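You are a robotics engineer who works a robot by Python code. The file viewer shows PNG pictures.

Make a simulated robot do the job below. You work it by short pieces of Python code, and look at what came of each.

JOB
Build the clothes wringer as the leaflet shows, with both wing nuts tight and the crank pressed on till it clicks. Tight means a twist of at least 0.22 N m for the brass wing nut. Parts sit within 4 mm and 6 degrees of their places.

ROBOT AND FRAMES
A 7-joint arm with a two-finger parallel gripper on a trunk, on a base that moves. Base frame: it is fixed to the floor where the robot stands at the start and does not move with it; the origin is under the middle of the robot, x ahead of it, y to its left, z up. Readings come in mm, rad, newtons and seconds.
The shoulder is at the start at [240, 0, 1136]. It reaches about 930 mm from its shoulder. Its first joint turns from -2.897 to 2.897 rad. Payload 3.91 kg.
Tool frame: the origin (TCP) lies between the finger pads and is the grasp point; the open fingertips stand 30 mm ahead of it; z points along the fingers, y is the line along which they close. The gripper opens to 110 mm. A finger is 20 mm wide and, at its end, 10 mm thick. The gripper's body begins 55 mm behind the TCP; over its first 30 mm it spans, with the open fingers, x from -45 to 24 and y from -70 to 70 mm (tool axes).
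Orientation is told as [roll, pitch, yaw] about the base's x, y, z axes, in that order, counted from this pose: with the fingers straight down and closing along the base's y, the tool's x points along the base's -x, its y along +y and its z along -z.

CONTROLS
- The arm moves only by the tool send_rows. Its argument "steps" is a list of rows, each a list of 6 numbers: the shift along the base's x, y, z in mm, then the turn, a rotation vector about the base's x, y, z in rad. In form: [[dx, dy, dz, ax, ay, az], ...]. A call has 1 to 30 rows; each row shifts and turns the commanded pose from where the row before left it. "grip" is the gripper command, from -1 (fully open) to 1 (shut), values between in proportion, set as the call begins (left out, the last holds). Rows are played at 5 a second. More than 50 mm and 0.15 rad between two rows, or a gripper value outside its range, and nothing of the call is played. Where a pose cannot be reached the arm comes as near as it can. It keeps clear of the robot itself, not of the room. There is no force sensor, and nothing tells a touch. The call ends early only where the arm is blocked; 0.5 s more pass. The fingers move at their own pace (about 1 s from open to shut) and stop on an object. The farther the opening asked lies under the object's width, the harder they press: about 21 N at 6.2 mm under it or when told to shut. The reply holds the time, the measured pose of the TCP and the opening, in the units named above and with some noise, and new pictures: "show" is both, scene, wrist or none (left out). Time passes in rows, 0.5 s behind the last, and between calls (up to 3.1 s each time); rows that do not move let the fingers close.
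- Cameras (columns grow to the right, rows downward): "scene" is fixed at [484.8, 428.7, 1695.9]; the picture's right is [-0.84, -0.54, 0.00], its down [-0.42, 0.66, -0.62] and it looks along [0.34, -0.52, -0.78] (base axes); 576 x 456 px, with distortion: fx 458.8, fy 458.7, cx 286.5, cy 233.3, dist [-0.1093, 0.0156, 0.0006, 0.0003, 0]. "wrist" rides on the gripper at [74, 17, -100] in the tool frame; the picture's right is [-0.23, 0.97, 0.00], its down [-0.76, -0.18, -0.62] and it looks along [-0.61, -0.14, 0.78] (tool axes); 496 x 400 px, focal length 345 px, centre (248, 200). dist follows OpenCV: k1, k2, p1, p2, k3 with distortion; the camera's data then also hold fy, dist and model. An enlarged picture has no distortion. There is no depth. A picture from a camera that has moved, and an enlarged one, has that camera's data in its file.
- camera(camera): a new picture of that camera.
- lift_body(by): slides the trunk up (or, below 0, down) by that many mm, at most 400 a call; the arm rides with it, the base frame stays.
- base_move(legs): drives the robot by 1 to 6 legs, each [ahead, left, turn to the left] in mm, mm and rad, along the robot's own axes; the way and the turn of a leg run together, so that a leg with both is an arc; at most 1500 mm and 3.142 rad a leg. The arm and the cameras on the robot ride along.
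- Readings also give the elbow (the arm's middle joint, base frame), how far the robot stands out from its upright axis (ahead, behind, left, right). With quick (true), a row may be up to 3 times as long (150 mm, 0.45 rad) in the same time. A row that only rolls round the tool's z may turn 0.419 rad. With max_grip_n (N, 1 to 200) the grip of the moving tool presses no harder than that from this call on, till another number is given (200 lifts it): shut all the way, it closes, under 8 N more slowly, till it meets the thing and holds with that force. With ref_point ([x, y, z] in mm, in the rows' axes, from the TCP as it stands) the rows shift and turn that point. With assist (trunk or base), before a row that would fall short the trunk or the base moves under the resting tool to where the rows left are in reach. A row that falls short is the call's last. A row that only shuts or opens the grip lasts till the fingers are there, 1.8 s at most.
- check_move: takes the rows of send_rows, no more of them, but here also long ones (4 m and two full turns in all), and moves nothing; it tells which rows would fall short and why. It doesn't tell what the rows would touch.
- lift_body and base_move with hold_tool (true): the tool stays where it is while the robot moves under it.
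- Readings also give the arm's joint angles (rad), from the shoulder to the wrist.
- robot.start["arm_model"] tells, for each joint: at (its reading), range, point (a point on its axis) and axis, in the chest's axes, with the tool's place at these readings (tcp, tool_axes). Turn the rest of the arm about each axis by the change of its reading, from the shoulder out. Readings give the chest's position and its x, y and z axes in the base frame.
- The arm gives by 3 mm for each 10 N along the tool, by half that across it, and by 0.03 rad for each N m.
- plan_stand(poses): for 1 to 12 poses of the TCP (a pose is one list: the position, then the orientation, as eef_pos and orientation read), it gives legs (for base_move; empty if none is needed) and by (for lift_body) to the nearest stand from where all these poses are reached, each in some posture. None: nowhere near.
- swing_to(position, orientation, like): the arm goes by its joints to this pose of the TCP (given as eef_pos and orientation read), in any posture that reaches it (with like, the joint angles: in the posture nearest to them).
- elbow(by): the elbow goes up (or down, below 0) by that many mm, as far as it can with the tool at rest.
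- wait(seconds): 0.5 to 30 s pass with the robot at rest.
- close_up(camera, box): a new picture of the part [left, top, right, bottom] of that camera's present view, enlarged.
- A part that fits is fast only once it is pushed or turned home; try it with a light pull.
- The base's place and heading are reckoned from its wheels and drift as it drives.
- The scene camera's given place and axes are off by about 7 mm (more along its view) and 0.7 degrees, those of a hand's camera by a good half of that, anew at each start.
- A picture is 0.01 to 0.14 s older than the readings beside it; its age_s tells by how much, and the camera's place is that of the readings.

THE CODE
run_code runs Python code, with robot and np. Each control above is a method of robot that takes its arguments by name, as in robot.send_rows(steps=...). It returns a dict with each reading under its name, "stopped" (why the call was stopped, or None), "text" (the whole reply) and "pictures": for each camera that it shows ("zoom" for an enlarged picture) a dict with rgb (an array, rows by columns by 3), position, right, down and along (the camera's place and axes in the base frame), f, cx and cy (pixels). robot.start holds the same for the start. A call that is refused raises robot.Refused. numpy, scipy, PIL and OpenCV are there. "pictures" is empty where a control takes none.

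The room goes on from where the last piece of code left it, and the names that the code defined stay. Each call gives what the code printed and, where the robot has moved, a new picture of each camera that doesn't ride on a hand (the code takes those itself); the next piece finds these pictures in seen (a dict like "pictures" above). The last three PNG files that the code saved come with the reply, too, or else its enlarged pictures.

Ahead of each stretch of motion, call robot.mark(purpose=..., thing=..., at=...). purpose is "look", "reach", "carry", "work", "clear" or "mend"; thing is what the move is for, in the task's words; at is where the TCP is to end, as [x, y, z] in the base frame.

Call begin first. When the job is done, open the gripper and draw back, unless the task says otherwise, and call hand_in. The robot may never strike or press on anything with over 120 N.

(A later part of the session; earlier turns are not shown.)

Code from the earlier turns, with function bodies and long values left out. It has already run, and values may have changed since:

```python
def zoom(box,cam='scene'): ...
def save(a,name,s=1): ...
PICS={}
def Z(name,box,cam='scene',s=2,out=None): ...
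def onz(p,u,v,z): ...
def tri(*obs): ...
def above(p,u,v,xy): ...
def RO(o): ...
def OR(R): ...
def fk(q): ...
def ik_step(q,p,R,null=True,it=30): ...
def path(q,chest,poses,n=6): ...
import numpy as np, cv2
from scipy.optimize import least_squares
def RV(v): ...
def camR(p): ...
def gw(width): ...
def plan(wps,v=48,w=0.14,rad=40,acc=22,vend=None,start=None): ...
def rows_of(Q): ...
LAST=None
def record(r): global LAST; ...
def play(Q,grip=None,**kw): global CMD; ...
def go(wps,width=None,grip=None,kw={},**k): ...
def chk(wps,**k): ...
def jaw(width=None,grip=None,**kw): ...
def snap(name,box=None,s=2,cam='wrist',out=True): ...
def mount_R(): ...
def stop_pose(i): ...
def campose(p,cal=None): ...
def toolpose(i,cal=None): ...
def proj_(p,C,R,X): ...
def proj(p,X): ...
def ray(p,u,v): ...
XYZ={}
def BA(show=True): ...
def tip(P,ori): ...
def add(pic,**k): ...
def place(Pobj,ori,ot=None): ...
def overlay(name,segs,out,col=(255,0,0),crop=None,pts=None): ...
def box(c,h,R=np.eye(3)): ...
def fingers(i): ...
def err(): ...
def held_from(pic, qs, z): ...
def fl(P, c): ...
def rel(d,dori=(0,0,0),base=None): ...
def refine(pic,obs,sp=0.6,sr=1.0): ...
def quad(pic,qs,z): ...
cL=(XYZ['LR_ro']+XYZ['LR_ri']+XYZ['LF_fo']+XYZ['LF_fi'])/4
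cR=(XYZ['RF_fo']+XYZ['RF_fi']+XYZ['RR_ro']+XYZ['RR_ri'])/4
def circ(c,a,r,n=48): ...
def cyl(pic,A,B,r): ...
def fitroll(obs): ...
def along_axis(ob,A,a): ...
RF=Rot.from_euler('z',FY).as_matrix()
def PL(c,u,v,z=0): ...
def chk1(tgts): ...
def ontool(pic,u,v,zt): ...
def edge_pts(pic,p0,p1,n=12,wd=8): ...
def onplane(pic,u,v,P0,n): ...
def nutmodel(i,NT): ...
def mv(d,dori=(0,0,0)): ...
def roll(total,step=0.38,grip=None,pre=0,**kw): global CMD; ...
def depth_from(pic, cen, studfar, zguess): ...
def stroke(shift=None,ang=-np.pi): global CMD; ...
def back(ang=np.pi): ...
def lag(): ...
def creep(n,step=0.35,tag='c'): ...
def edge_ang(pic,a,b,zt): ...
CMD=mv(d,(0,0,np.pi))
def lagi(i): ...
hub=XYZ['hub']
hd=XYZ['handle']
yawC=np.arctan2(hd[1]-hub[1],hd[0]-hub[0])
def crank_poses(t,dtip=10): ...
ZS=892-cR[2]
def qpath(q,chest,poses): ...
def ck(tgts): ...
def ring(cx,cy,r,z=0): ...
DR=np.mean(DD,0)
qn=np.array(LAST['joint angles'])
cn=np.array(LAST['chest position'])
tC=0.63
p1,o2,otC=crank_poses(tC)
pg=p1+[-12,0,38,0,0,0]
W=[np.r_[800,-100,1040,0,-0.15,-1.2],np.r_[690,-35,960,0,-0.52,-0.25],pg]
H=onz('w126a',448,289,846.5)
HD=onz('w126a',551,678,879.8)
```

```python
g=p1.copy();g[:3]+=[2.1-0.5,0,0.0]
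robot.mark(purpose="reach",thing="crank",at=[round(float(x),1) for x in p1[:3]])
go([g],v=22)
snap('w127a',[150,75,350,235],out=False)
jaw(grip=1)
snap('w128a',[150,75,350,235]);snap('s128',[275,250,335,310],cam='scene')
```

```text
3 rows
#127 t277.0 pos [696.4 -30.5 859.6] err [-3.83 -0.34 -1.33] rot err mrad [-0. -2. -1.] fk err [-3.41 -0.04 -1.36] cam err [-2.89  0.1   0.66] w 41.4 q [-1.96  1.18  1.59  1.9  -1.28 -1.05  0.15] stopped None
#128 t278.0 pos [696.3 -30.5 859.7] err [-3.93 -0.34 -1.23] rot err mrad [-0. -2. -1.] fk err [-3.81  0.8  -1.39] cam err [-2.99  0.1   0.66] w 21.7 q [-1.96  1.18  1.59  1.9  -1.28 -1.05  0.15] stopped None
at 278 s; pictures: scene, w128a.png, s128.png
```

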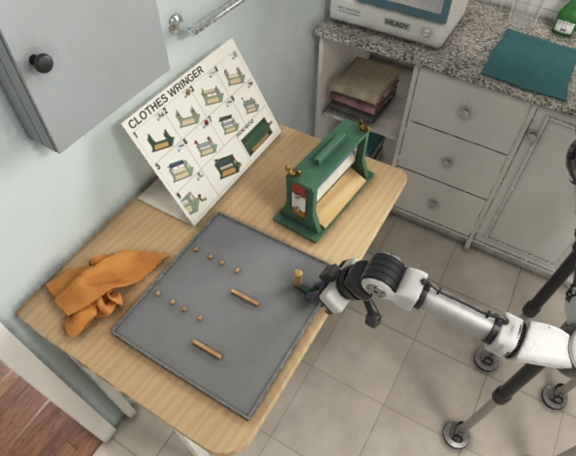

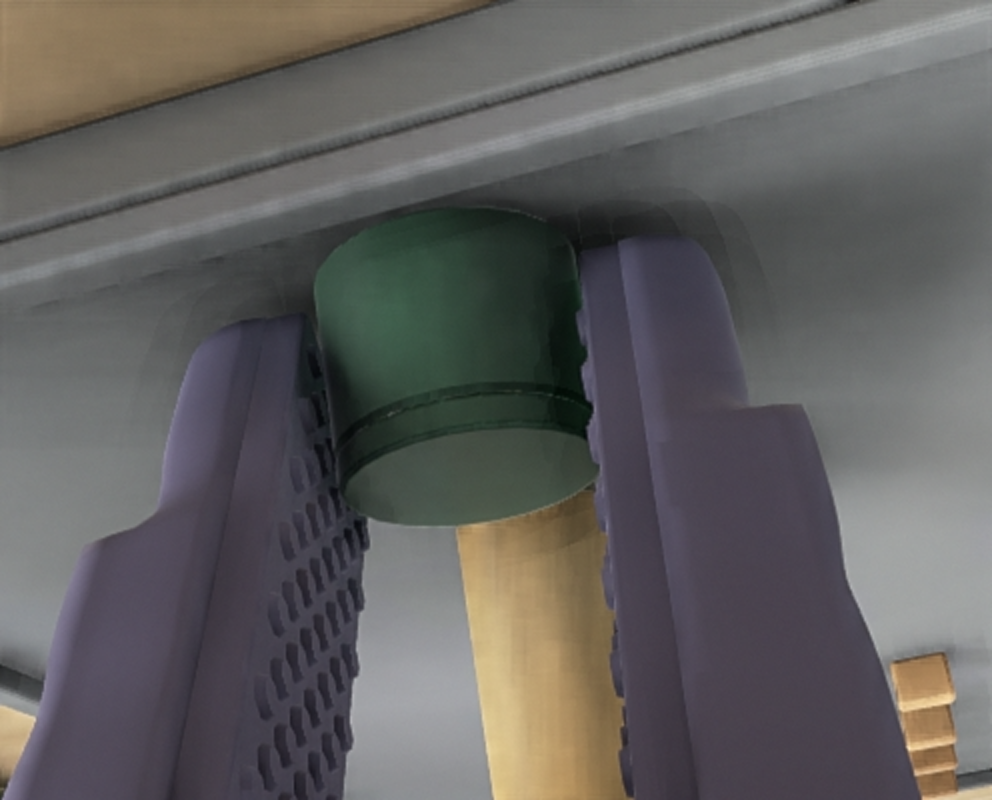

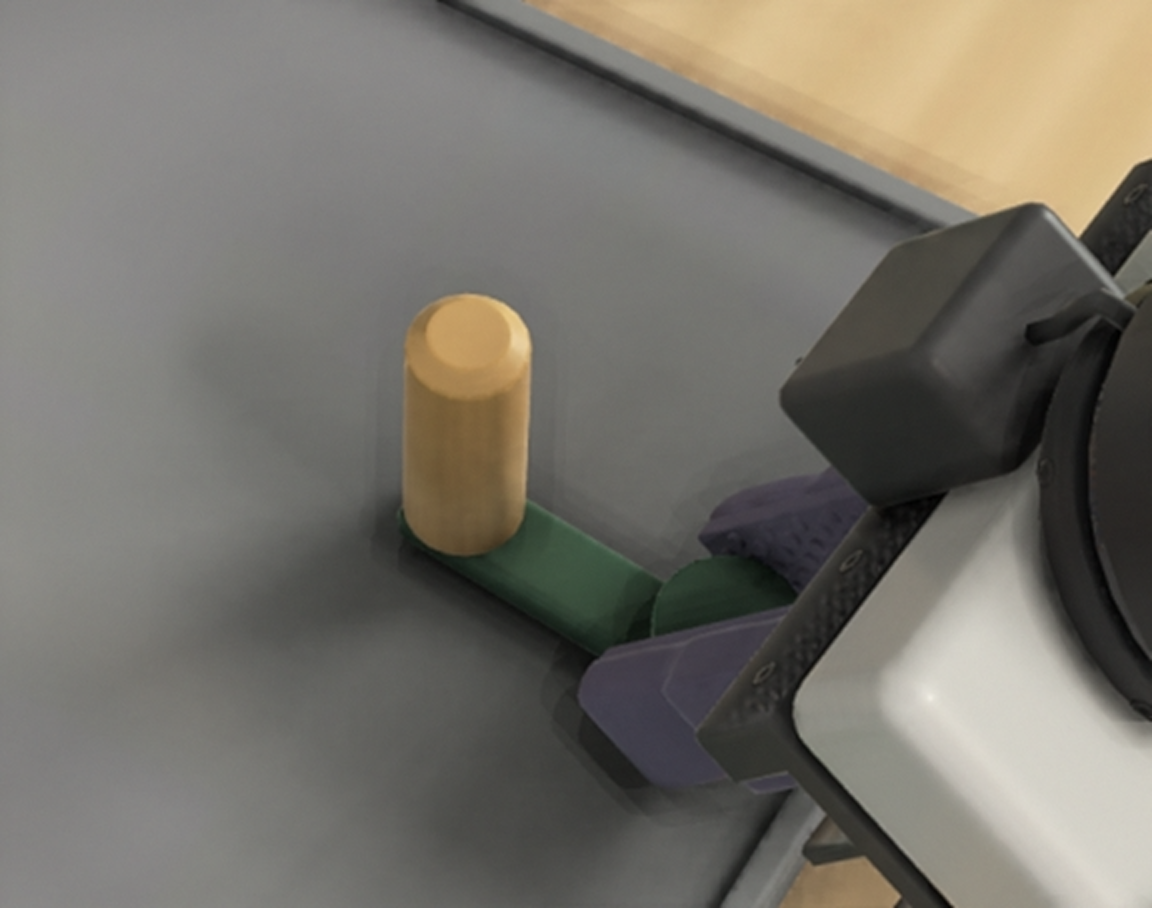

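```python
snap('w128b',[170,100,330,280],out=False)
robot.mark(purpose="carry",thing="crank",at=[823,-514,902])
go([CMD+[-5,-5,45,0,0,0]],v=16,acc=8)
snap('w129b',[170,100,330,280],out=False)
save(np.hstack([PICS['w128b']['rgb'],PICS['w129b']['rgb']]),'a.png')
snap('w129a',[150,75,350,235]);snap('s129',[275,240,335,300],cam='scene')
```

```text
5 rows
#129 t279.3 pos [690.7 -34.  904.6] err [-4.53  1.16 -1.33] rot err mrad [-0. -2. -1.] fk err [-4.08  0.09  0.35] cam err [-4.29 -0.6   1.06] w 21.7 q [-1.96  1.23  1.52  1.96 -1.33 -1.11  0.1 ] stopped None
at 279 s; pictures: scene, a.png, w129a.png, s129.png
```

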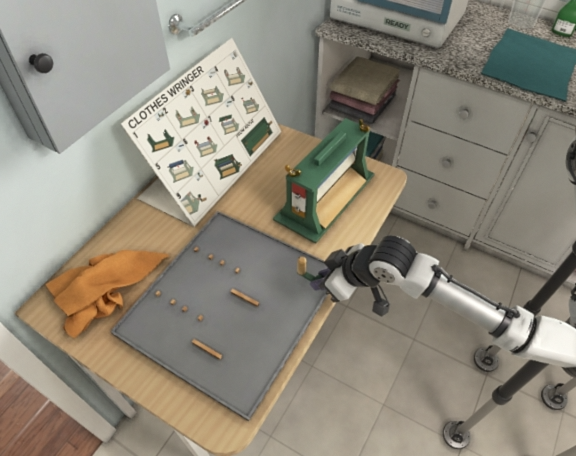

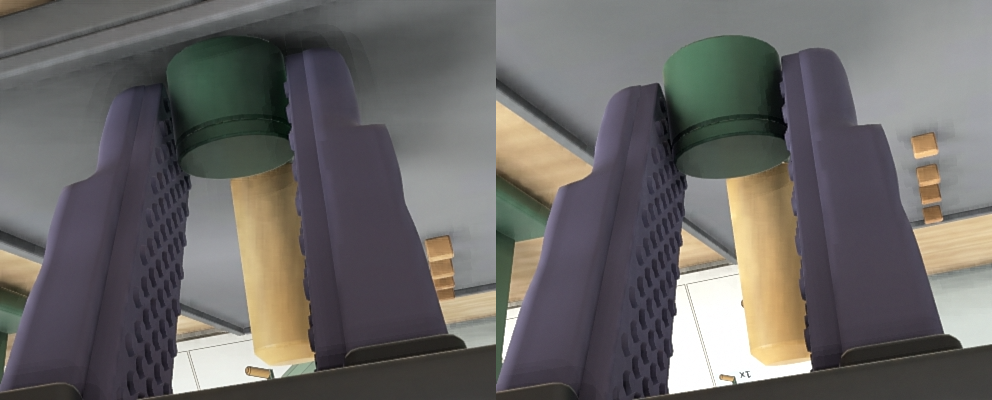

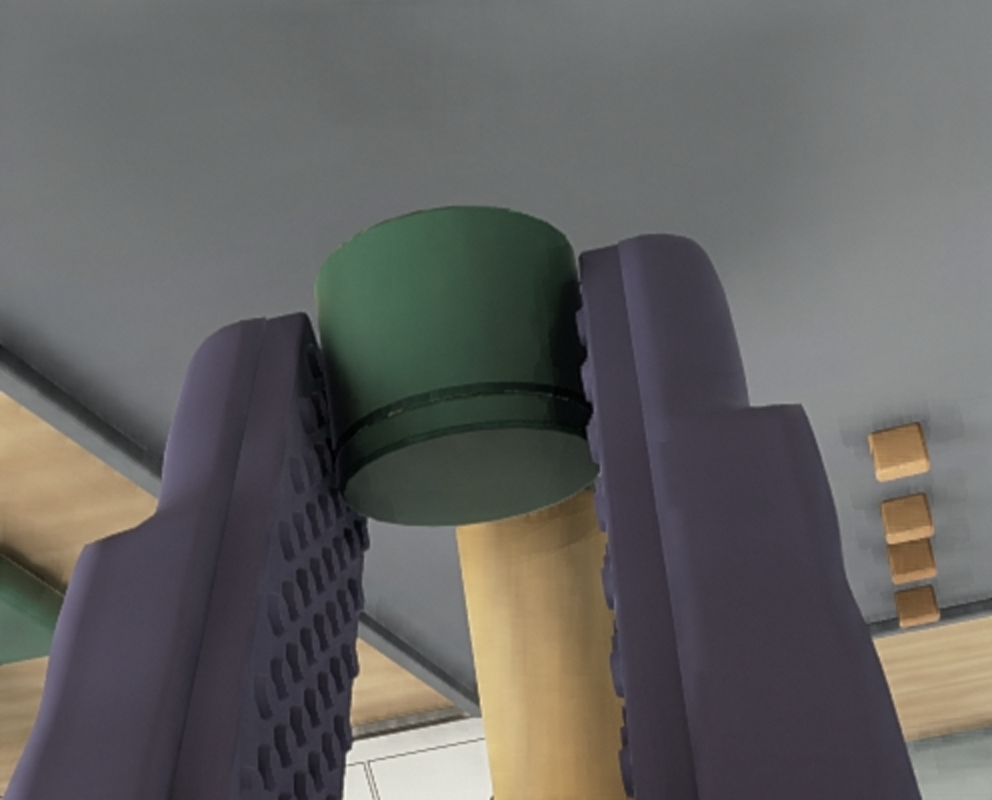

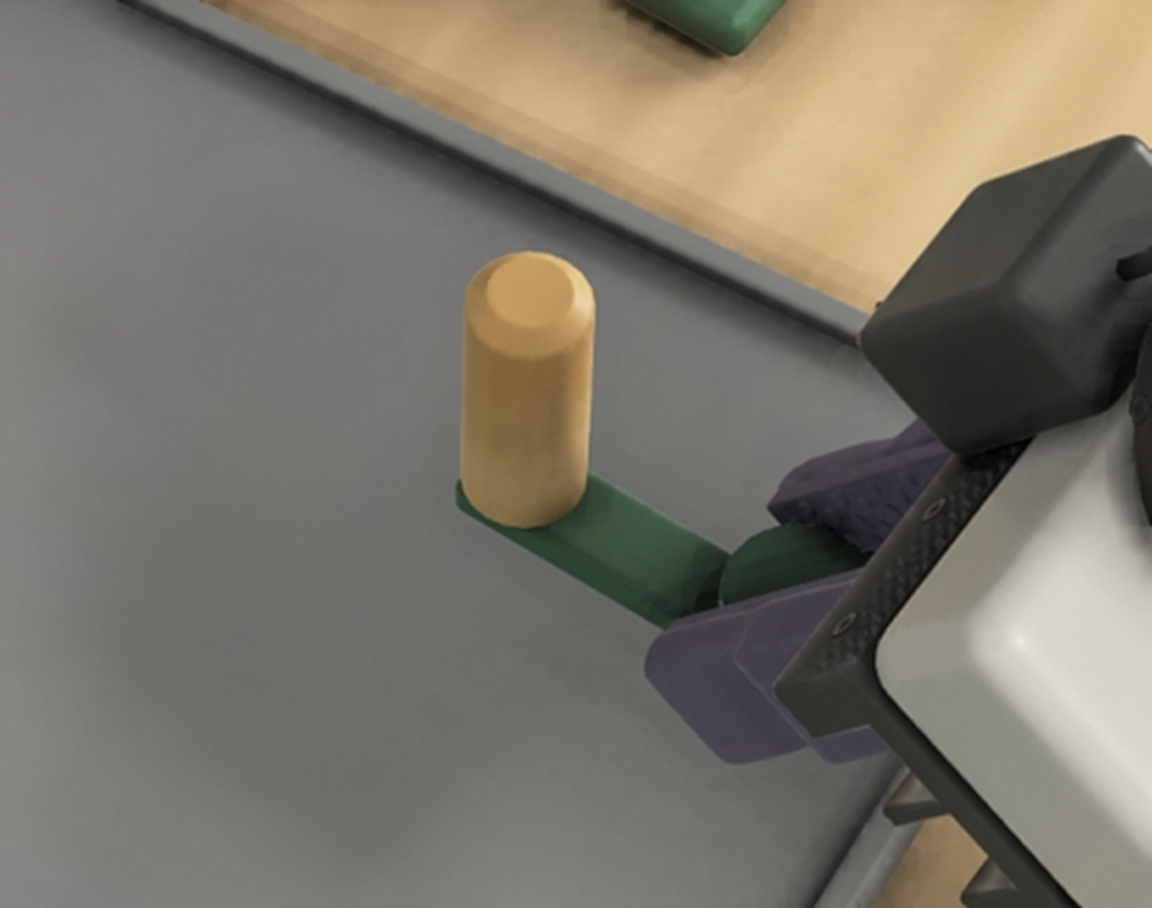

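```python
from scipy.spatial import cKDTree
def dense(seg,n=400):
    seg=np.array(seg,float);tt=np.linspace(0,len(seg)-1,n);return np.array([np.interp(tt,np.arange(len(seg)),seg[:,j]) for j in range(seg.shape[1])]).T
def dcurve(pic,seg,pts): return cKDTree(proj(PICS[pic],dense(seg,3000))).query(np.array(pts,float))[0]
mouth_px=[(320,271),(340,243),(400,215),(470,206),(530,215),(568,244)]
top_px=[(347,503),(380,518),(430,526),(490,521),(550,506),(588,487),(352,471),(400,445),(470,428),(540,427),(580,436)]
def res(x):
    c=np.array(x[:3]);return np.r_[dcurve('w128a',circ(c-[0,0,x[3]],[0,0,1],x[4]),mouth_px),dcurve('w128a',circ(c,[0,0,1],x[4]-0.2),top_px),(x[0]-710)/0.3]
s_=least_squares(res,[710,-30.5,846,17.5,11],diff_step=1e-4);print(s_.x,np.round(s_.fun,1))
HB=s_.x[:3].copy();HH=s_.x[3]
P8,R8=toolpose(128);print(P8,'hub top in tool',R8.T@(HB-P8))
overlay('w128a',cyl('w128a',HB,HB-[0,0,HH],s_.x[4]),'a.png')
hd2=HB+[45.6*np.cos(yawC),45.6*np.sin(yawC),33.4]
overlay('w128b',cyl('w128b',hd2-[0,0,3],hd2-[0,0,45],9),'b.png')
```

```text
[710.06 -31.17 846.07  18.63  10.85] [2.  1.2 1.  0.1 0.9 1.2 0.  2.4 0.2 0.4 1.7 2.8 1.9 0.6 0.6 0.5 0.9 0.2]
[696.58 -30.13 860.18] hub top in tool [-2.58 -0.31 19.38]
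at 279 s; pictures: a.png, b.png
```

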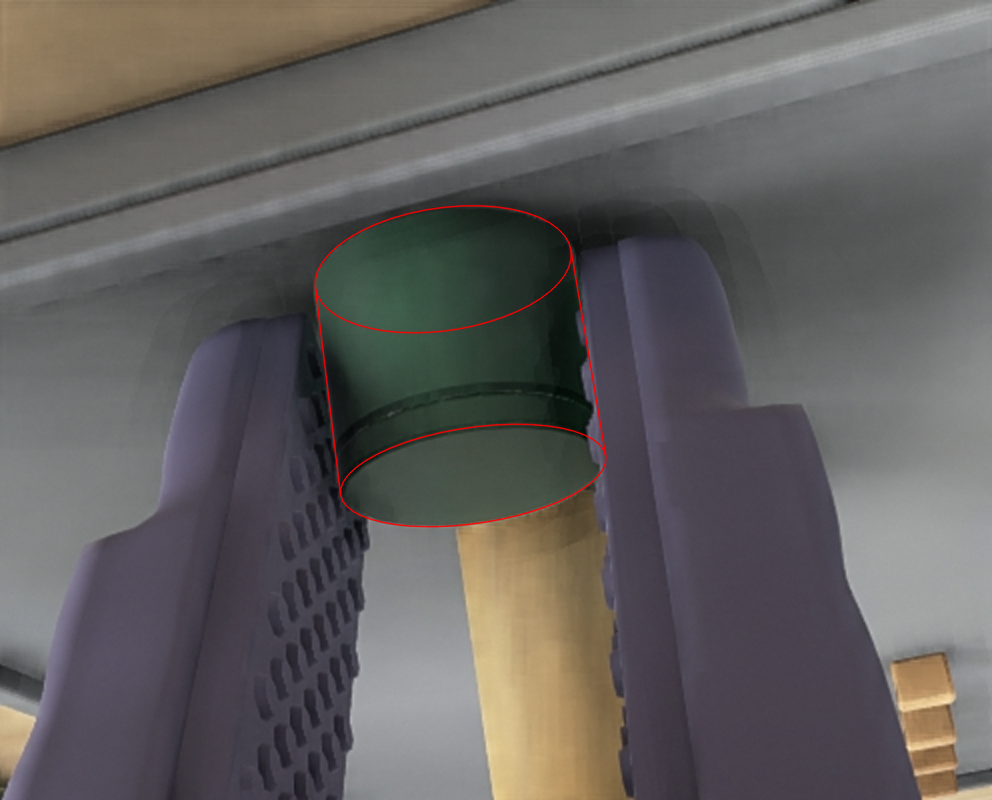

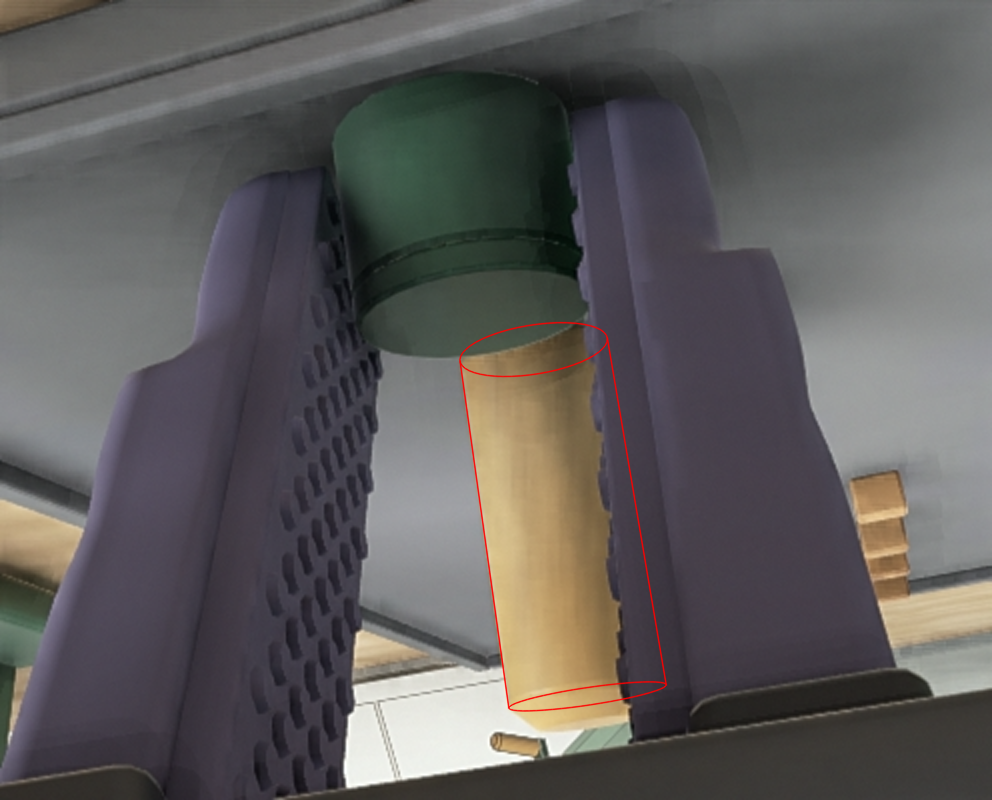

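```python
HT_t=R8.T@(HB-P8);AX_t=R8.T@np.array([0,0,-1.]);MT_t=HT_t+HH*AX_t;ARM_t=R8.T@np.array([np.cos(yawC),np.sin(yawC),0]);HD_t=R8.T@(hd2-P8)
# orientation that maps hub axis -> frame +v, arm -> down
Rw=np.c_[RF@[0,1,0],[0,0,-1.],np.cross(RF@[0,1,0],[0,0,-1.])]@np.c_[AX_t,ARM_t,np.cross(AX_t,ARM_t)].T
oP=np.array(OR(Rw));print(oP,MT_t,AX_t)
cRn=cR+DR
pre=place(PL(cRn,0,-60,ZS),oP,MT_t)+[2.5,0,1,0,0,0];print(pre)
W2=[np.r_[660,-190,945,0,-0.3,-0.4],np.r_[675,-500,945,0,0.45,-1.25],pre+[-15,-35,15,0,0,0],pre]
chk(W2,rad=[120,110,35],v=44,w=0.13)
Q=plan(W2,rad=[120,110,35],v=44,w=0.13)
for q_ in Q:
    R_=RO(q_[3:]);m=q_[:3]+R_@MT_t;h=q_[:3]+R_@(MT_t+55*ARM_t);c_=q_[:3]+R_@[74,17,-100]
    print(q_[:3].round(),'mouth',fl(m,cRn).round(),'arm end',fl(h,cRn).round(),'cam',fl(c_,cRn).round())
```

```text
[-0.    0.94 -1.64] [ 8.42 -0.31 34.41] [ 0.59 -0.    0.81]
[ 825.58 -512.62  906.52   -0.      0.94   -1.64]
22 every row is in reach
[695. -35. 906.] mouth [-145.  375.  -96.] arm end [-90. 376. -96.] cam [-277.  391.  -26.]
[693. -47. 909.] mouth [-148.  363.  -93.] arm end [-93. 362. -94.] cam [-278.  382.  -20.]
[686. -77. 916.] mouth [-155.  332.  -86.] arm end [-100.  327.  -91.] cam [-278.  359.   -5.]
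[ 678. -114.  925.] mouth [-163.  294.  -78.] arm end [-110.  285.  -87.] cam [-277.  330.   13.]
[ 671. -151.  933.] mouth [-170.  257.  -71.] arm end [-118.  244.  -85.] cam [-273.  301.   29.]
[ 667. -186.  938.] mouth [-175.  222.  -66.] arm end [-126.  205.  -84.] cam [-266.  272.   43.]
[ 664. -220.  942.] mouth [-178.  189.  -62.] arm end [-132.  168.  -84.] cam [-256.  243.   55.]
[ 664. -253.  944.] mouth [-179.  157.  -60.] arm end [-136.  133.  -85.] cam [-244.  213.   64.]
[ 665. -286.  945.] mouth [-178.  127.  -59.] arm end [-139.  101.  -88.] cam [-230.  183.   71.]
[ 666. -317.  945.] mouth [-176.   97.  -58.] arm end [-142.   69.  -91.] cam [-215.  151.   77.]
[ 668. -349.  945.] mouth [-174.   68.  -57.] arm end [-144.   39.  -93.] cam [-200.  118.   82.]
[ 669. -381.  945.] mouth [-171.   39.  -56.] arm end [-146.   10.  -96.] cam [-186.   83.   87.]
[ 671. -413.  945.] mouth [-168.   10.  -55.] arm end [-147.  -19.  -97.] cam [-173.   46.   91.]
[ 674. -443.  945.] mouth [-163.  -17.  -54.] arm end [-146.  -45.  -99.] cam [-159.    9.   94.]
[ 682. -469.  944.] mouth [-153.  -40.  -54.] arm end [-141.  -65. -101.] cam [-141.  -25.   96.]
[ 694. -491.  942.] mouth [-139.  -58.  -54.] arm end [-130.  -80. -103.] cam [-121.  -55.   96.]
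[ 711. -508.  939.] mouth [-120.  -71.  -55.] arm end [-114.  -90. -106.] cam [-98. -82.  94.]
[ 733. -520.  935.] mouth [-96. -79. -56.] arm end [ -92.  -94. -109.] cam [ -72. -105.   91.]
[ 758. -529.  931.] mouth [-68. -84. -58.] arm end [ -67.  -95. -112.] cam [ -45. -125.   85.]
[ 783. -538.  926.] mouth [-40. -90. -59.] arm end [ -40.  -95. -114.] cam [ -19. -144.   79.]
[ 809. -538.  919.] mouth [-13. -87. -64.] arm end [ -13.  -88. -119.] cam [   5. -154.   70.]
[ 822. -521.  910.] mouth [ -0. -68. -72.] arm end [  -0.  -68. -127.] cam [  17. -138.   60.]
[ 826. -513.  907.] mouth [  2. -60. -76.] arm end [   2.  -60. -131.] cam [  20. -130.   57.]
at 279 s; pictures: scene
```

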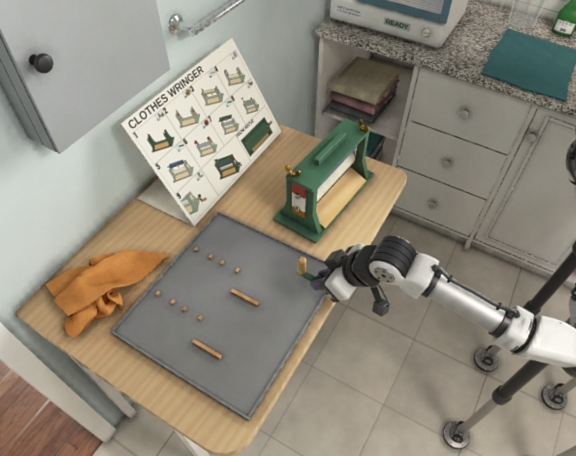

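```python
robot.mark(purpose="carry",thing="crank",at=[round(float(x),1) for x in pre[:3]])
go(W2,rad=[120,110,35],v=44,w=0.13)
snap('w130');snap('w130a',[150,40,350,200]);snap('s130',[310,85,410,185],cam='scene')
```

```text
22 rows
#130 t284.2 pos [ 821.4 -512.5  905.7] err [-4.18  0.12 -0.82] rot err mrad [-2. -8. -1.] fk err [-3.31  0.01 -0.01] cam err [-3.93 -0.84  1.12] w 21.7 q [-0.09  1.82  2.19  1.48 -1.56 -1.88  0.38] stopped None
at 284 s; pictures: scene, w130.png, w130a.png, s130.png
```

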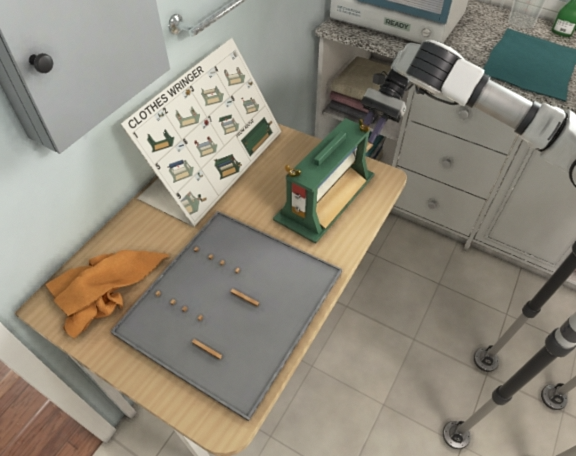

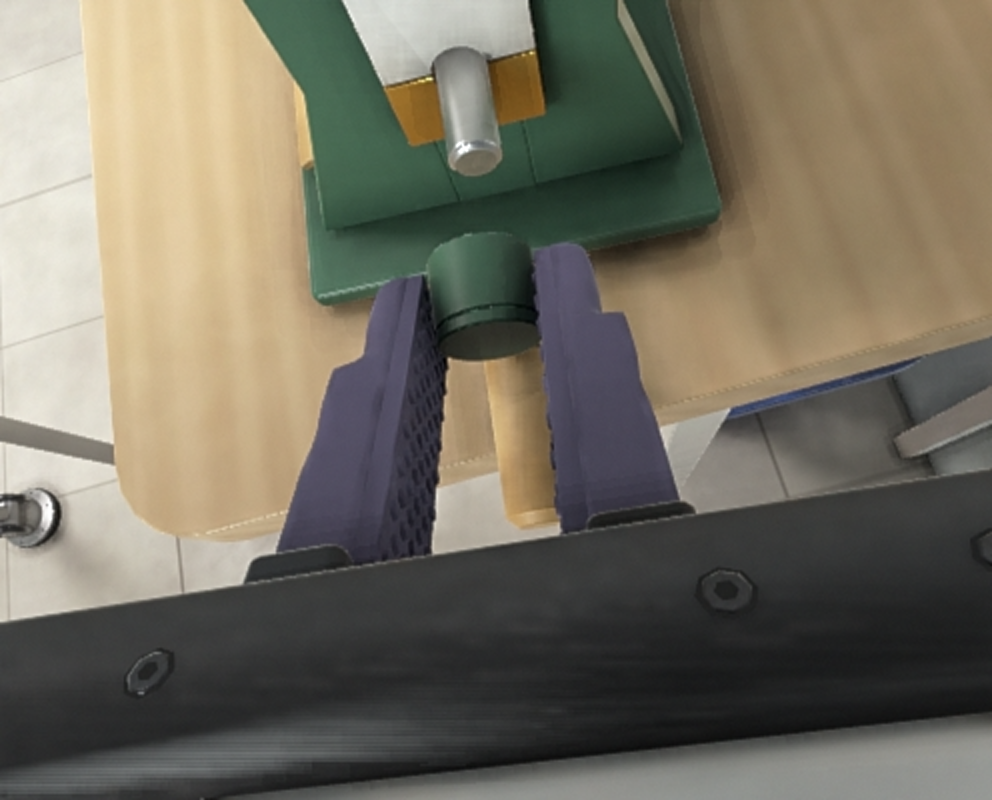

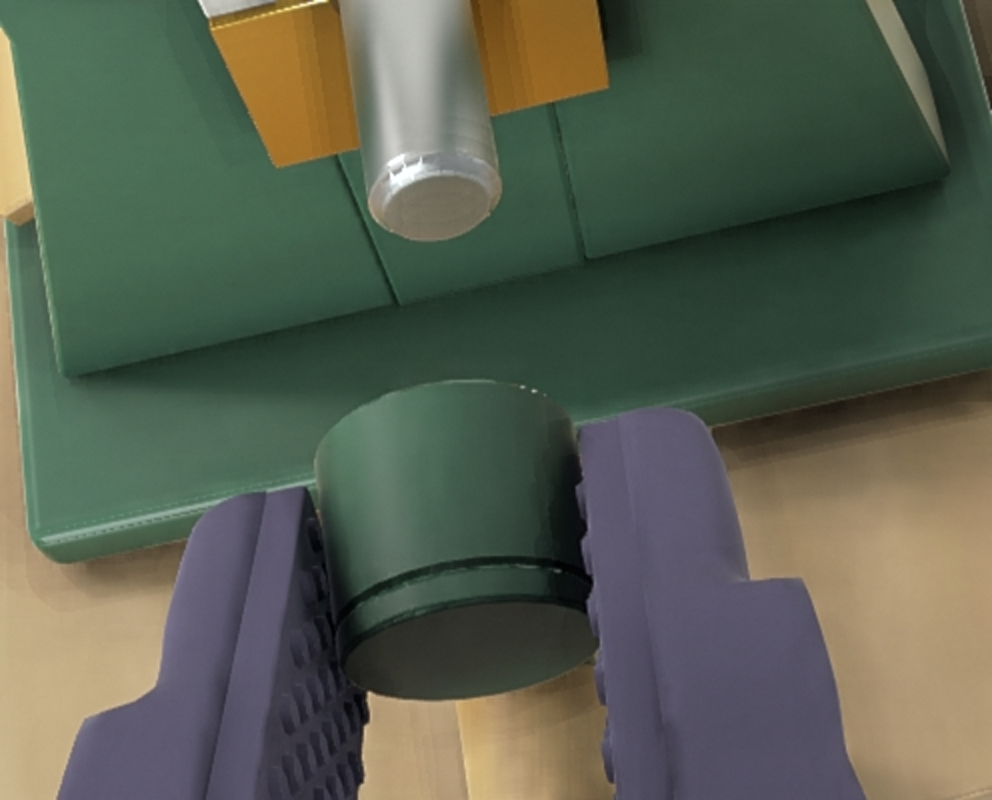

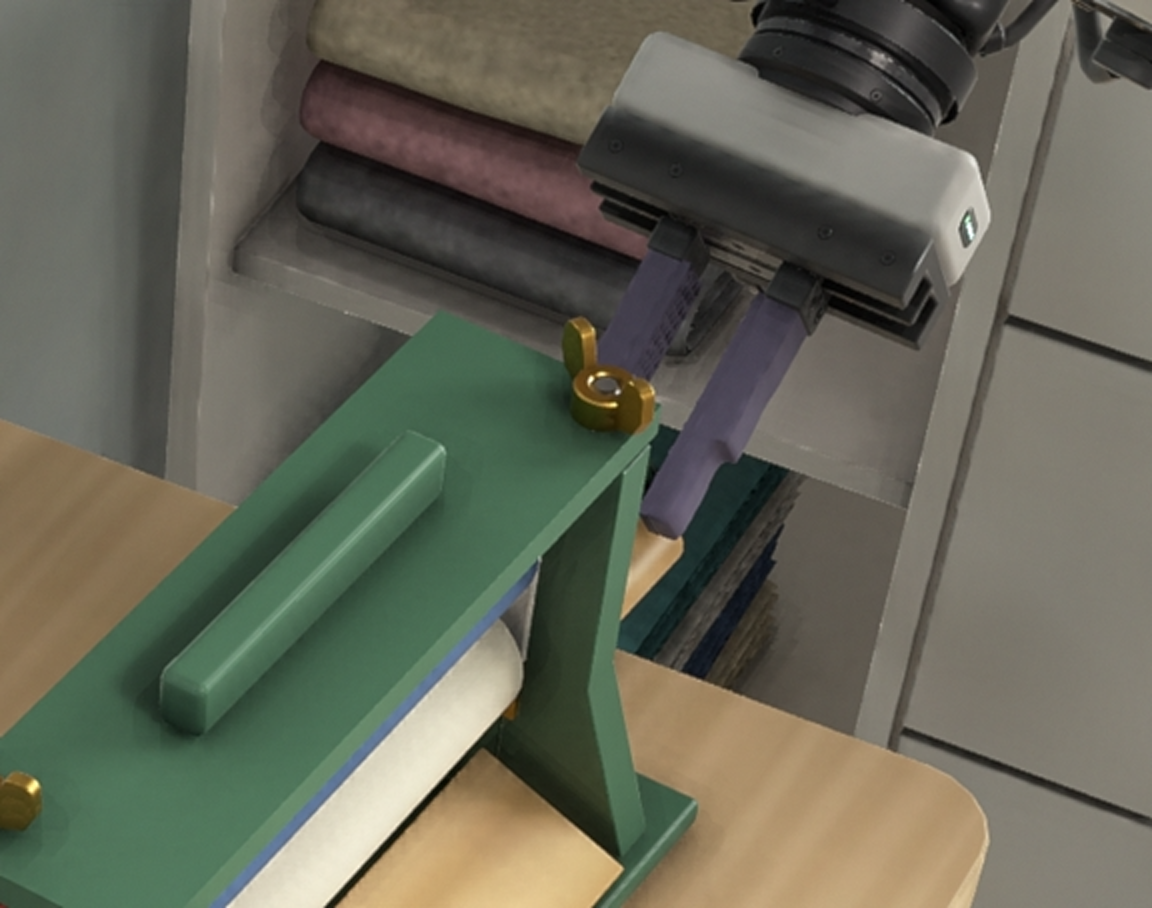

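```python
snap('w130b',[180,10,290,99]);snap('w130c',[192,108,292,189])
print({k:np.round(v,1).tolist() for k,v in XYZ.items()})
print([ (k,PICS[k]['stop']) for k in PICS if k.startswith('w6') or k.startswith('w7')])
```

```text
{'trayc': [691.1, -123.5, 831.6], 'hub': [710.4, -33.3, 846.5], 'footo': [786.5, -181.5, 833.0], 'footi': [785.3, -196.1, 832.9], 'seamF': [831.7, -184.1, 833.4], 'seamR': [856.3, -186.2, 831.8], 'slotF': [831.5, -183.0, 871.6], 'slotR': [856.7, -186.5, 868.4], 'kneeo': [806.2, -182.9, 888.6], 'kneei': [805.2, -197.4, 889.5], 'board': [780.4, -203.7, 836.7], 'studL': [868.8, -194.2, 989.4], 'LF_fo': [806.8, -182.6, 969.0], 'LF_fi': [805.7, -198.0, 968.8], 'hole1': [709.2, 11.5, 838.0], 'hole2': [754.0, 242.5, 836.9], 'handle': [756.0, -35.7, 879.8], 'pc1': [769.9, 0.0, 837.7], 'pc2': [698.3, -1.3, 837.7], 'nutA': [998.0, -88.4, 836.8], 'b1_mm': [702.1, -95.4, 849.5], 'b1_mp': [712.3, -60.7, 849.9], 'b1_pp': [736.5, -67.8, 849.5], 'b1_pm': [725.6, -102.2, 850.3], 'LR_ro': [881.7, -187.4, 969.0], 'LR_ri': [880.9, -202.8, 969.1], 'LR_fo': [857.1, -185.9, 969.5], 'LR_fi': [856.0, -201.4, 969.4], 'b2_a': [855.4, 232.7, 850.1], 'b2_b': [864.1, 256.6, 847.1], 'b2_c': [897.0, 245.5, 850.0], 'b2_d': [887.7, 223.1, 854.0], 'RF_fo': [790.7, -427.8, 968.5], 'RF_fi': [791.6, -412.2, 969.4], 'RF_ro': [815.1, -429.3, 969.0], 'RR_ro': [866.0, -432.7, 969.0], 'RR_ri': [866.8, -417.1, 969.3], 'studR': [803.8, -421.1, 988.8], 'boardR': [820.0, -407.1, 856.4], 'pc3': [763.9, 255.7, 838.1], 'pc4': [692.5, 253.9, 836.5]}
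[('w6a', 5), ('w7a', 7), ('w60a', 60), ('w61a', 61), ('w62', 62), ('w64', 64), ('w65', 65), ('w66', 66), ('w67', 67), ('w70a', 70), ('w72a', 72), ('w73a', 73), ('w74a', 74), ('w74b', 74), ('w75b', 75), ('w75a', 75), ('w76b', 76), ('w76a', 76), ('w77b', 77), ('w77a', 77), ('w79b', 79), ('w79a', 79)]
at 284 s; pictures: w130b.png, w130c.png
```

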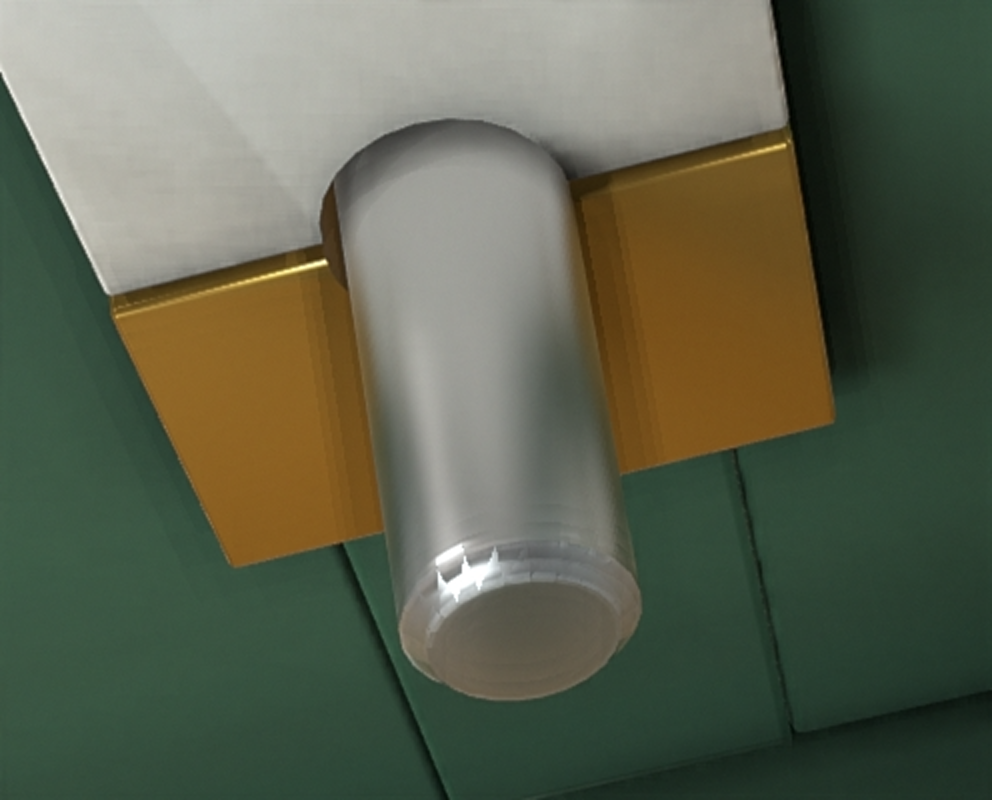

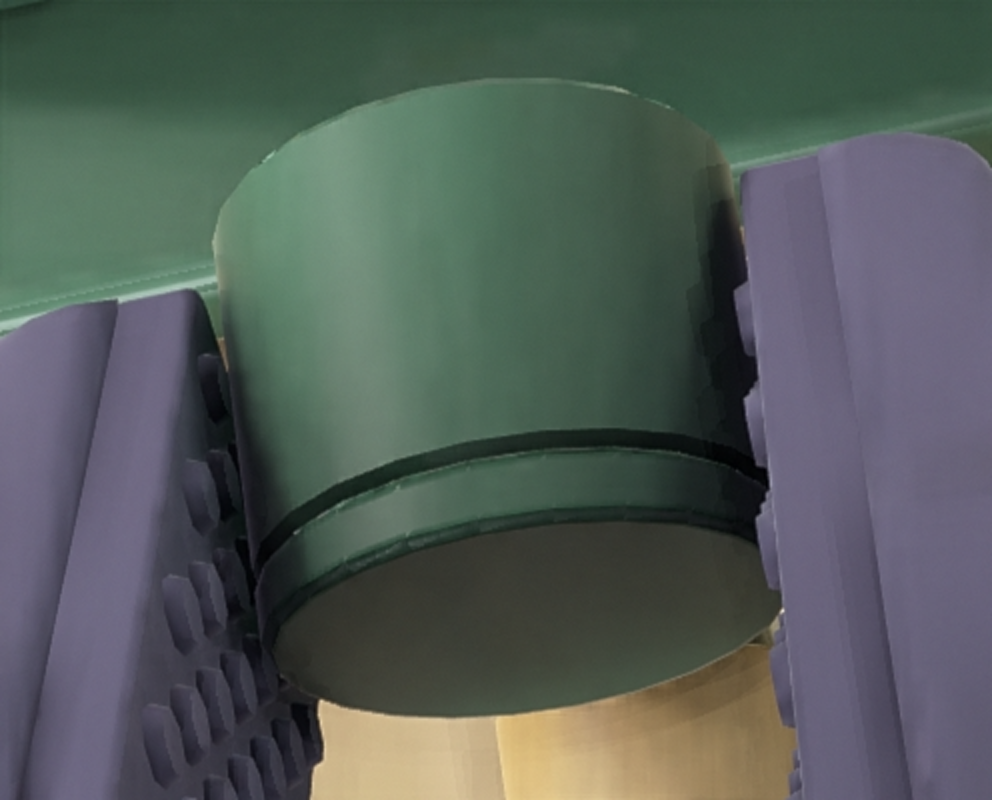

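```python
def fit_shaft(pic,L,Rr,tipc,r=6.0,zfix=None,n=16,wd=7):
    eL=edge_pts(pic,*L,n=n,wd=wd);eR=edge_pts(pic,*Rr,n=n,wd=wd)
    def mod(x):
        A=PL(cRn,x[0],-12,x[1]-cRn[2]);B=PL(cRn,x[0]+x[2],-37,x[1]-cRn[2]);return A,B
    def res(x):
        A,B=mod(x);sg=cyl(pic,A,B,x[3]);o=[]
        ls=[proj(PICS[pic],np.array(s__)) for s__ in sg[2:]];ls.sort(key=lambda l:l[:,0].mean())
        for l,e in zip(ls,(eL,eR)):
            d=(l[1]-l[0])/np.linalg.norm(l[1]-l[0]);o+=list((e-l[0])@[-d[1],d[0]])
        return np.r_[o,(x[3]-r)*1e3 if zfix is None else (x[1]-zfix)*1e3]
    s=least_squares(res,[0,892,0,r],loss='soft_l1');A,B=mod(s.x)
    T=fl(onz(pic,*tipc,s.x[1]),cRn)
    print('u %.2f z %.2f du %.2f r %.2f rms %.2f'%(*s.x,np.std(s.fun[:-1])),'tip',T);return s.x,T
fit_shaft('w130b',[(343,240),(395,590)],[(578,235),(632,550)],(525,640))
fit_shaft('w130b',[(343,240),(395,590)],[(578,235),(632,550)],(525,640),zfix=892)
print('block',[fl(onz('w130b',*q,892.5),cRn).round(2) for q in ((112,297),(790,128))],[fl(onz('w130b',*q,868),cRn).round(2) for q in ((231,567),(834,421))])
print('feet',[fl(onz('w130a',*q,833),cRn).round(2) for q in ((68,378),(398,304),(585,260),(948,176))])
print('left feet',[fl(XYZ[k],cL).round(1) for k in ('footo','seamF','seamR')])
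P0,R0_=toolpose(130)
print('mouth',fl(P0+R0_@MT_t,cRn)+[0,0,cRn[2]],'axis',RF.T@R0_@AX_t,'arm',RF.T@R0_@ARM_t)
overlay('w130c',cyl('w130c',P0+R0_@HT_t,P0+R0_@MT_t,10.85),'a.png')
```

```text
u 1.24 z 891.32 du 0.12 r 6.00 rms 1.42 tip [  1.43 -36.26 -77.46]
u 1.31 z 892.00 du 0.12 r 5.97 rms 1.42 tip [  1.5  -36.74 -76.77]
block [array([-16.92, -11.61, -76.27]), array([ 18.64, -11.6 , -76.27])] [array([ -17.78,  -10.4 , -100.77]), array([  18.52,  -10.16, -100.77])]
feet [array([ -56.14,   -7.63, -135.77]), array([ -11.81,   -7.58, -135.77]), array([  12.36,   -7.27, -135.77]), array([  57.38,   -6.89, -135.77])]
left feet [array([ -58. ,    7.5, -135.6]), array([ -12.7,    7.9, -135.1]), array([  12. ,    7.3, -136.7])]
mouth [ -0.94 -60.23 892.83] axis [0. 1. 0.] arm [ 0.01 -0.   -1.  ]
at 284 s; pictures: a.png
```

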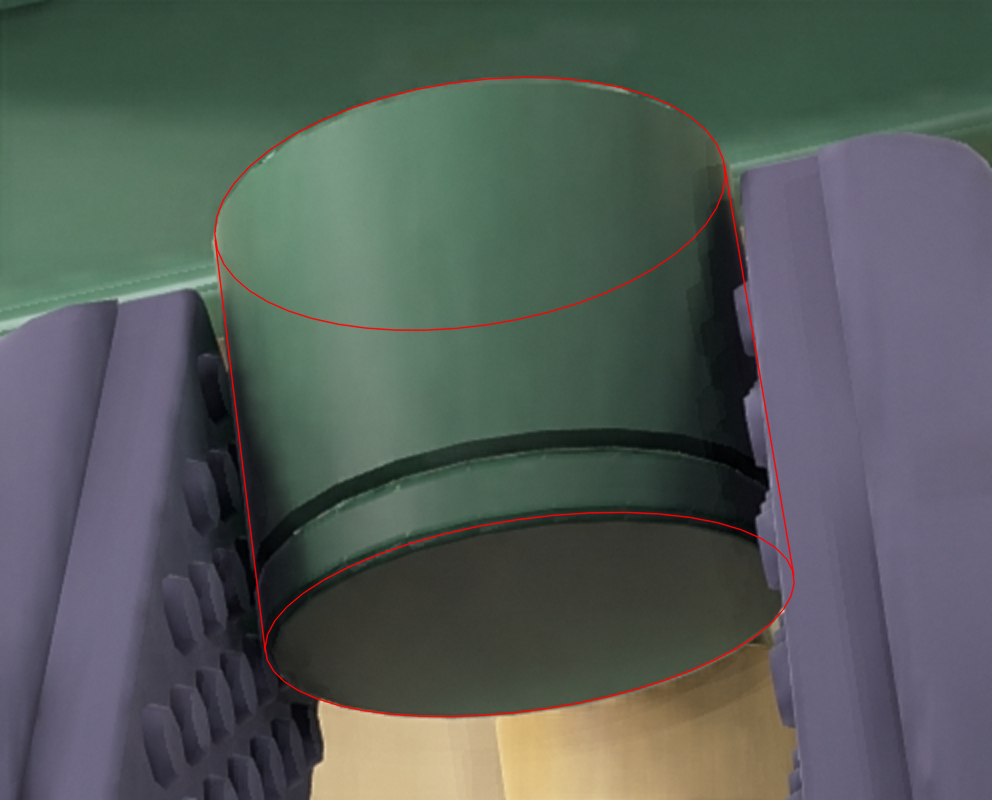

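```python
def width_r(pic,A,B,segs,r0=11,wd=6):
    es=[edge_pts(pic,*sg,n=10,wd=wd) for sg in segs];C=campose(PICS[pic])[0];a=(B-A)/np.linalg.norm(B-A);out=[]
    for e in es:
        ds=[]
        for q_ in e:
            o,d=ray(pic,*q_);n=np.cross(a,d);n/=np.linalg.norm(n);ds.append((A-o)@n)
        out.append(np.median(ds))
    return out,abs(out[0]-out[1])/2
print('scene hub',width_r('sB',hub,hub-[0,0,18],[((668,625),(667,655)),((852,625),(850,675))]))
print('w126 hub',width_r('w126a',HB,HB-[0,0,18],[((338,175),(346,245)),((526,150),(537,225))]))
print('w130 hub',width_r('w130c',P0+R0_@HT_t,P0+R0_@MT_t,[((216,265),(226,340)),((732,180),(742,240))]))
print('scene handle',width_r('sB',hd,hd-[0,0,40],[((372,300),(371,450)),((523,300),(519,440))]))
print('w126 handle',width_r('w126a',hd2,hd2-[0,0,40],[((450,430),(480,640)),((571,410),(607,620))]))
P9,R9=toolpose(129)
sh=lambda sg:[np.array(x)-DR for x in sg]
segs=sh(fingers(129)+cyl('s129',P9+R9@(HD_t+3*AX_t),P9+R9@(HD_t+45*AX_t),9)+[circ(P9+R9@HT_t,R9@AX_t,10.85)])
overlay('s129',segs,'a.png')
segs=sh(fingers(130)+cyl('s130',P0+R0_@(HD_t+3*AX_t),P0+R0_@(HD_t+45*AX_t),9))+[circ(XYZ['studR']+[0,0,0.6],[0,0,1],8)]
overlay('s130',segs,'b.png')
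```

```text
scene hub ([np.float64(10.79563496902045), np.float64(-11.281311918320851)], np.float64(11.03847344367065))
w126 hub ([np.float64(-10.860780602841642), np.float64(11.311532362389194)], np.float64(11.086156482615419))
w130 hub ([np.float64(-10.91429783544119), np.float64(11.050836664211944)], np.float64(10.982567249826566))
scene handle ([np.float64(9.121232508307042), np.float64(-8.903660371427637)], np.float64(9.01244643986734))
w126 handle ([np.float64(-8.431312984369969), np.float64(9.361998793068313)], np.float64(8.896655888719142))
at 284 s; pictures: a.png, b.png
```

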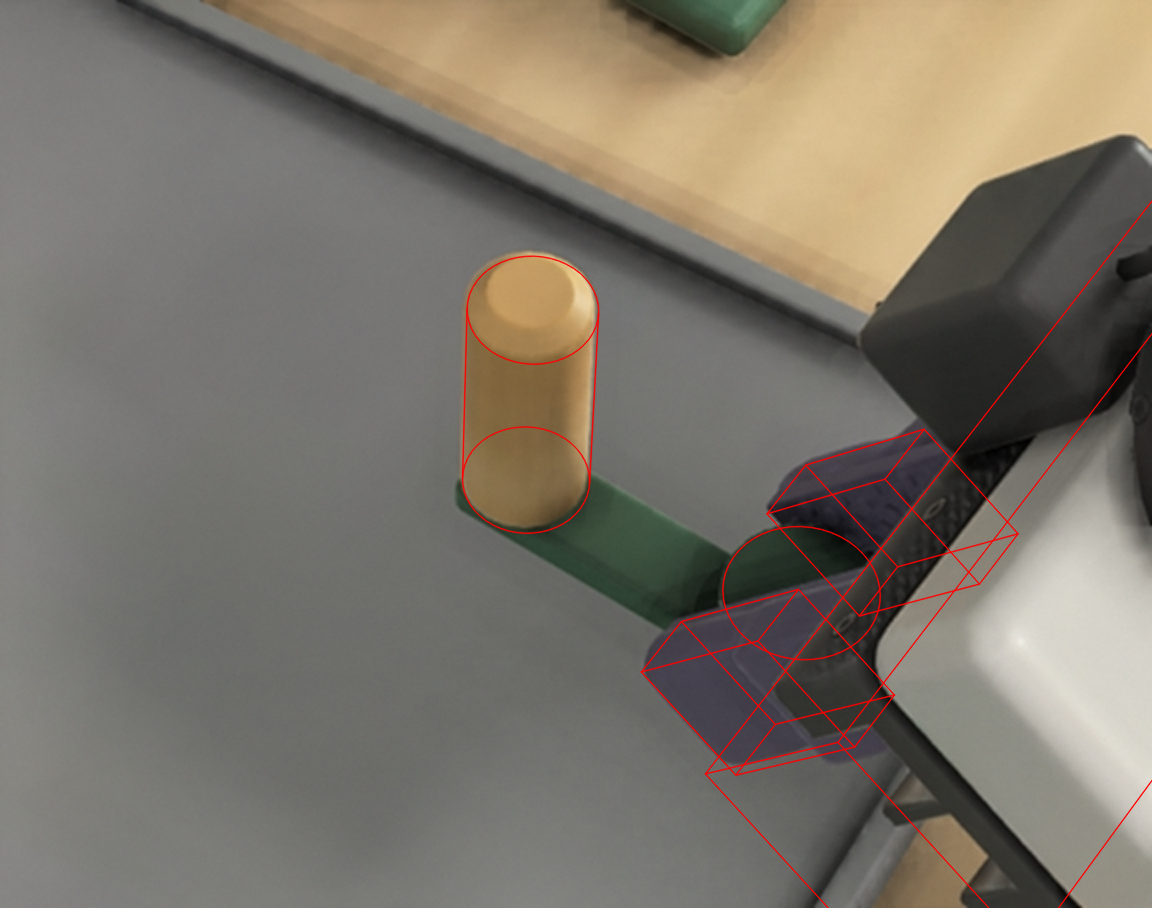

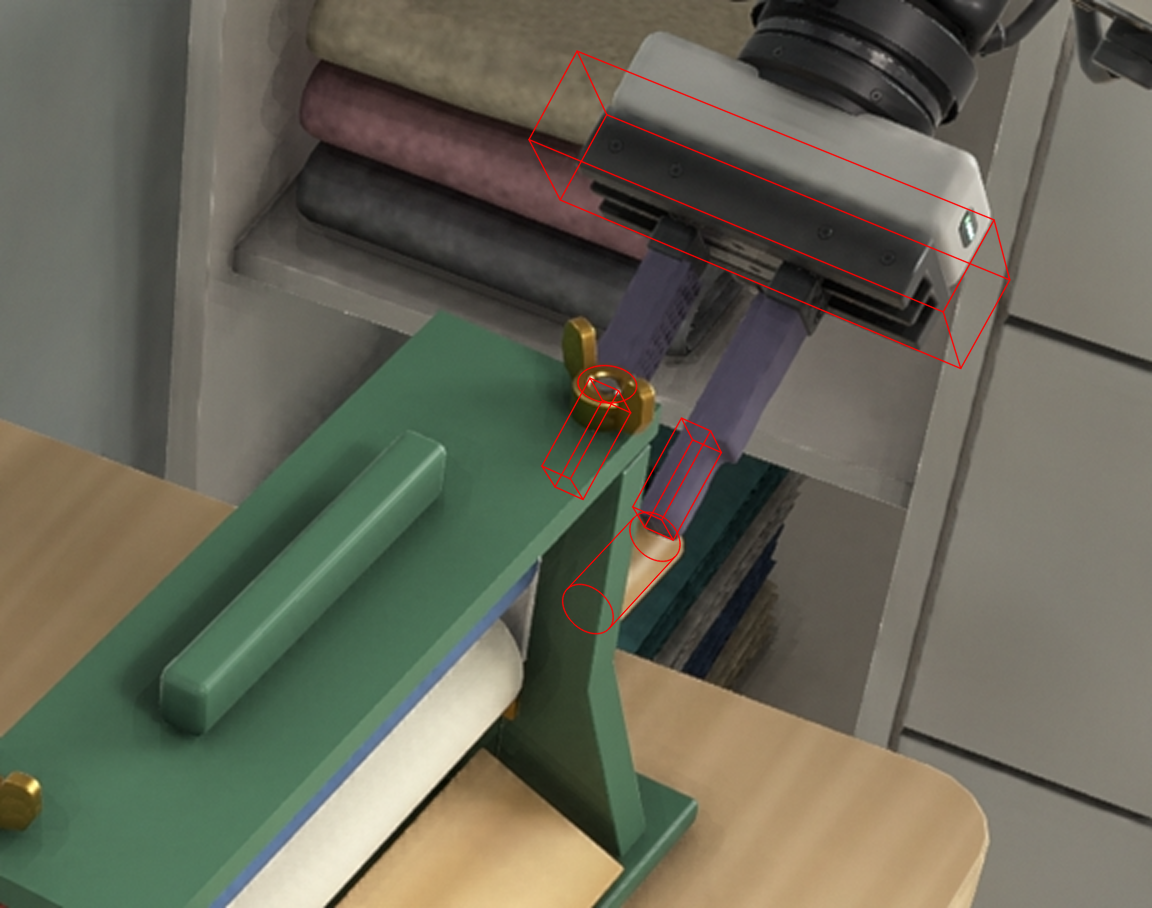

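```python
def relv(d): return CMD+np.r_[RF@np.array(d,float),0,0,0]
g=relv([2.3,20.5,-1.3])
robot.mark(purpose="carry",thing="crank",at=[round(float(x),1) for x in g[:3]])
go([g],v=12,acc=8)
snap('w131b',[185,55,295,144]);snap('w131a',[150,40,350,200],out=False)
P0,R0_=toolpose(131);print('mouth',fl(P0+R0_@MT_t,cRn)+[0,0,cRn[2]],'axis',RF.T@R0_@AX_t)
A=PL(cRn,1.3,-11.6,891.3-cRn[2]);B=PL(cRn,1.4,-35.1,891.3-cRn[2])
overlay('w131a',cyl('w131a',A,B,6)+cyl('w131a',P0+R0_@HT_t,P0+R0_@MT_t,10.95),'a.png')
```

```text
3 rows
#131 t285.2 pos [ 825.6 -491.7  905. ] err [-3.62  0.62 -0.22] rot err mrad [ 5. -3. -1.] fk err [-2.66 -0.02  0.85] cam err [-3.57 -0.74  1.42] w 21.7 q [-0.13  1.83  2.19  1.5  -1.54 -1.87  0.4 ] stopped None
mouth [  1.61 -39.18 892.39] axis [0.   1.   0.01]
at 285 s; pictures: scene, w131b.png, a.png
```

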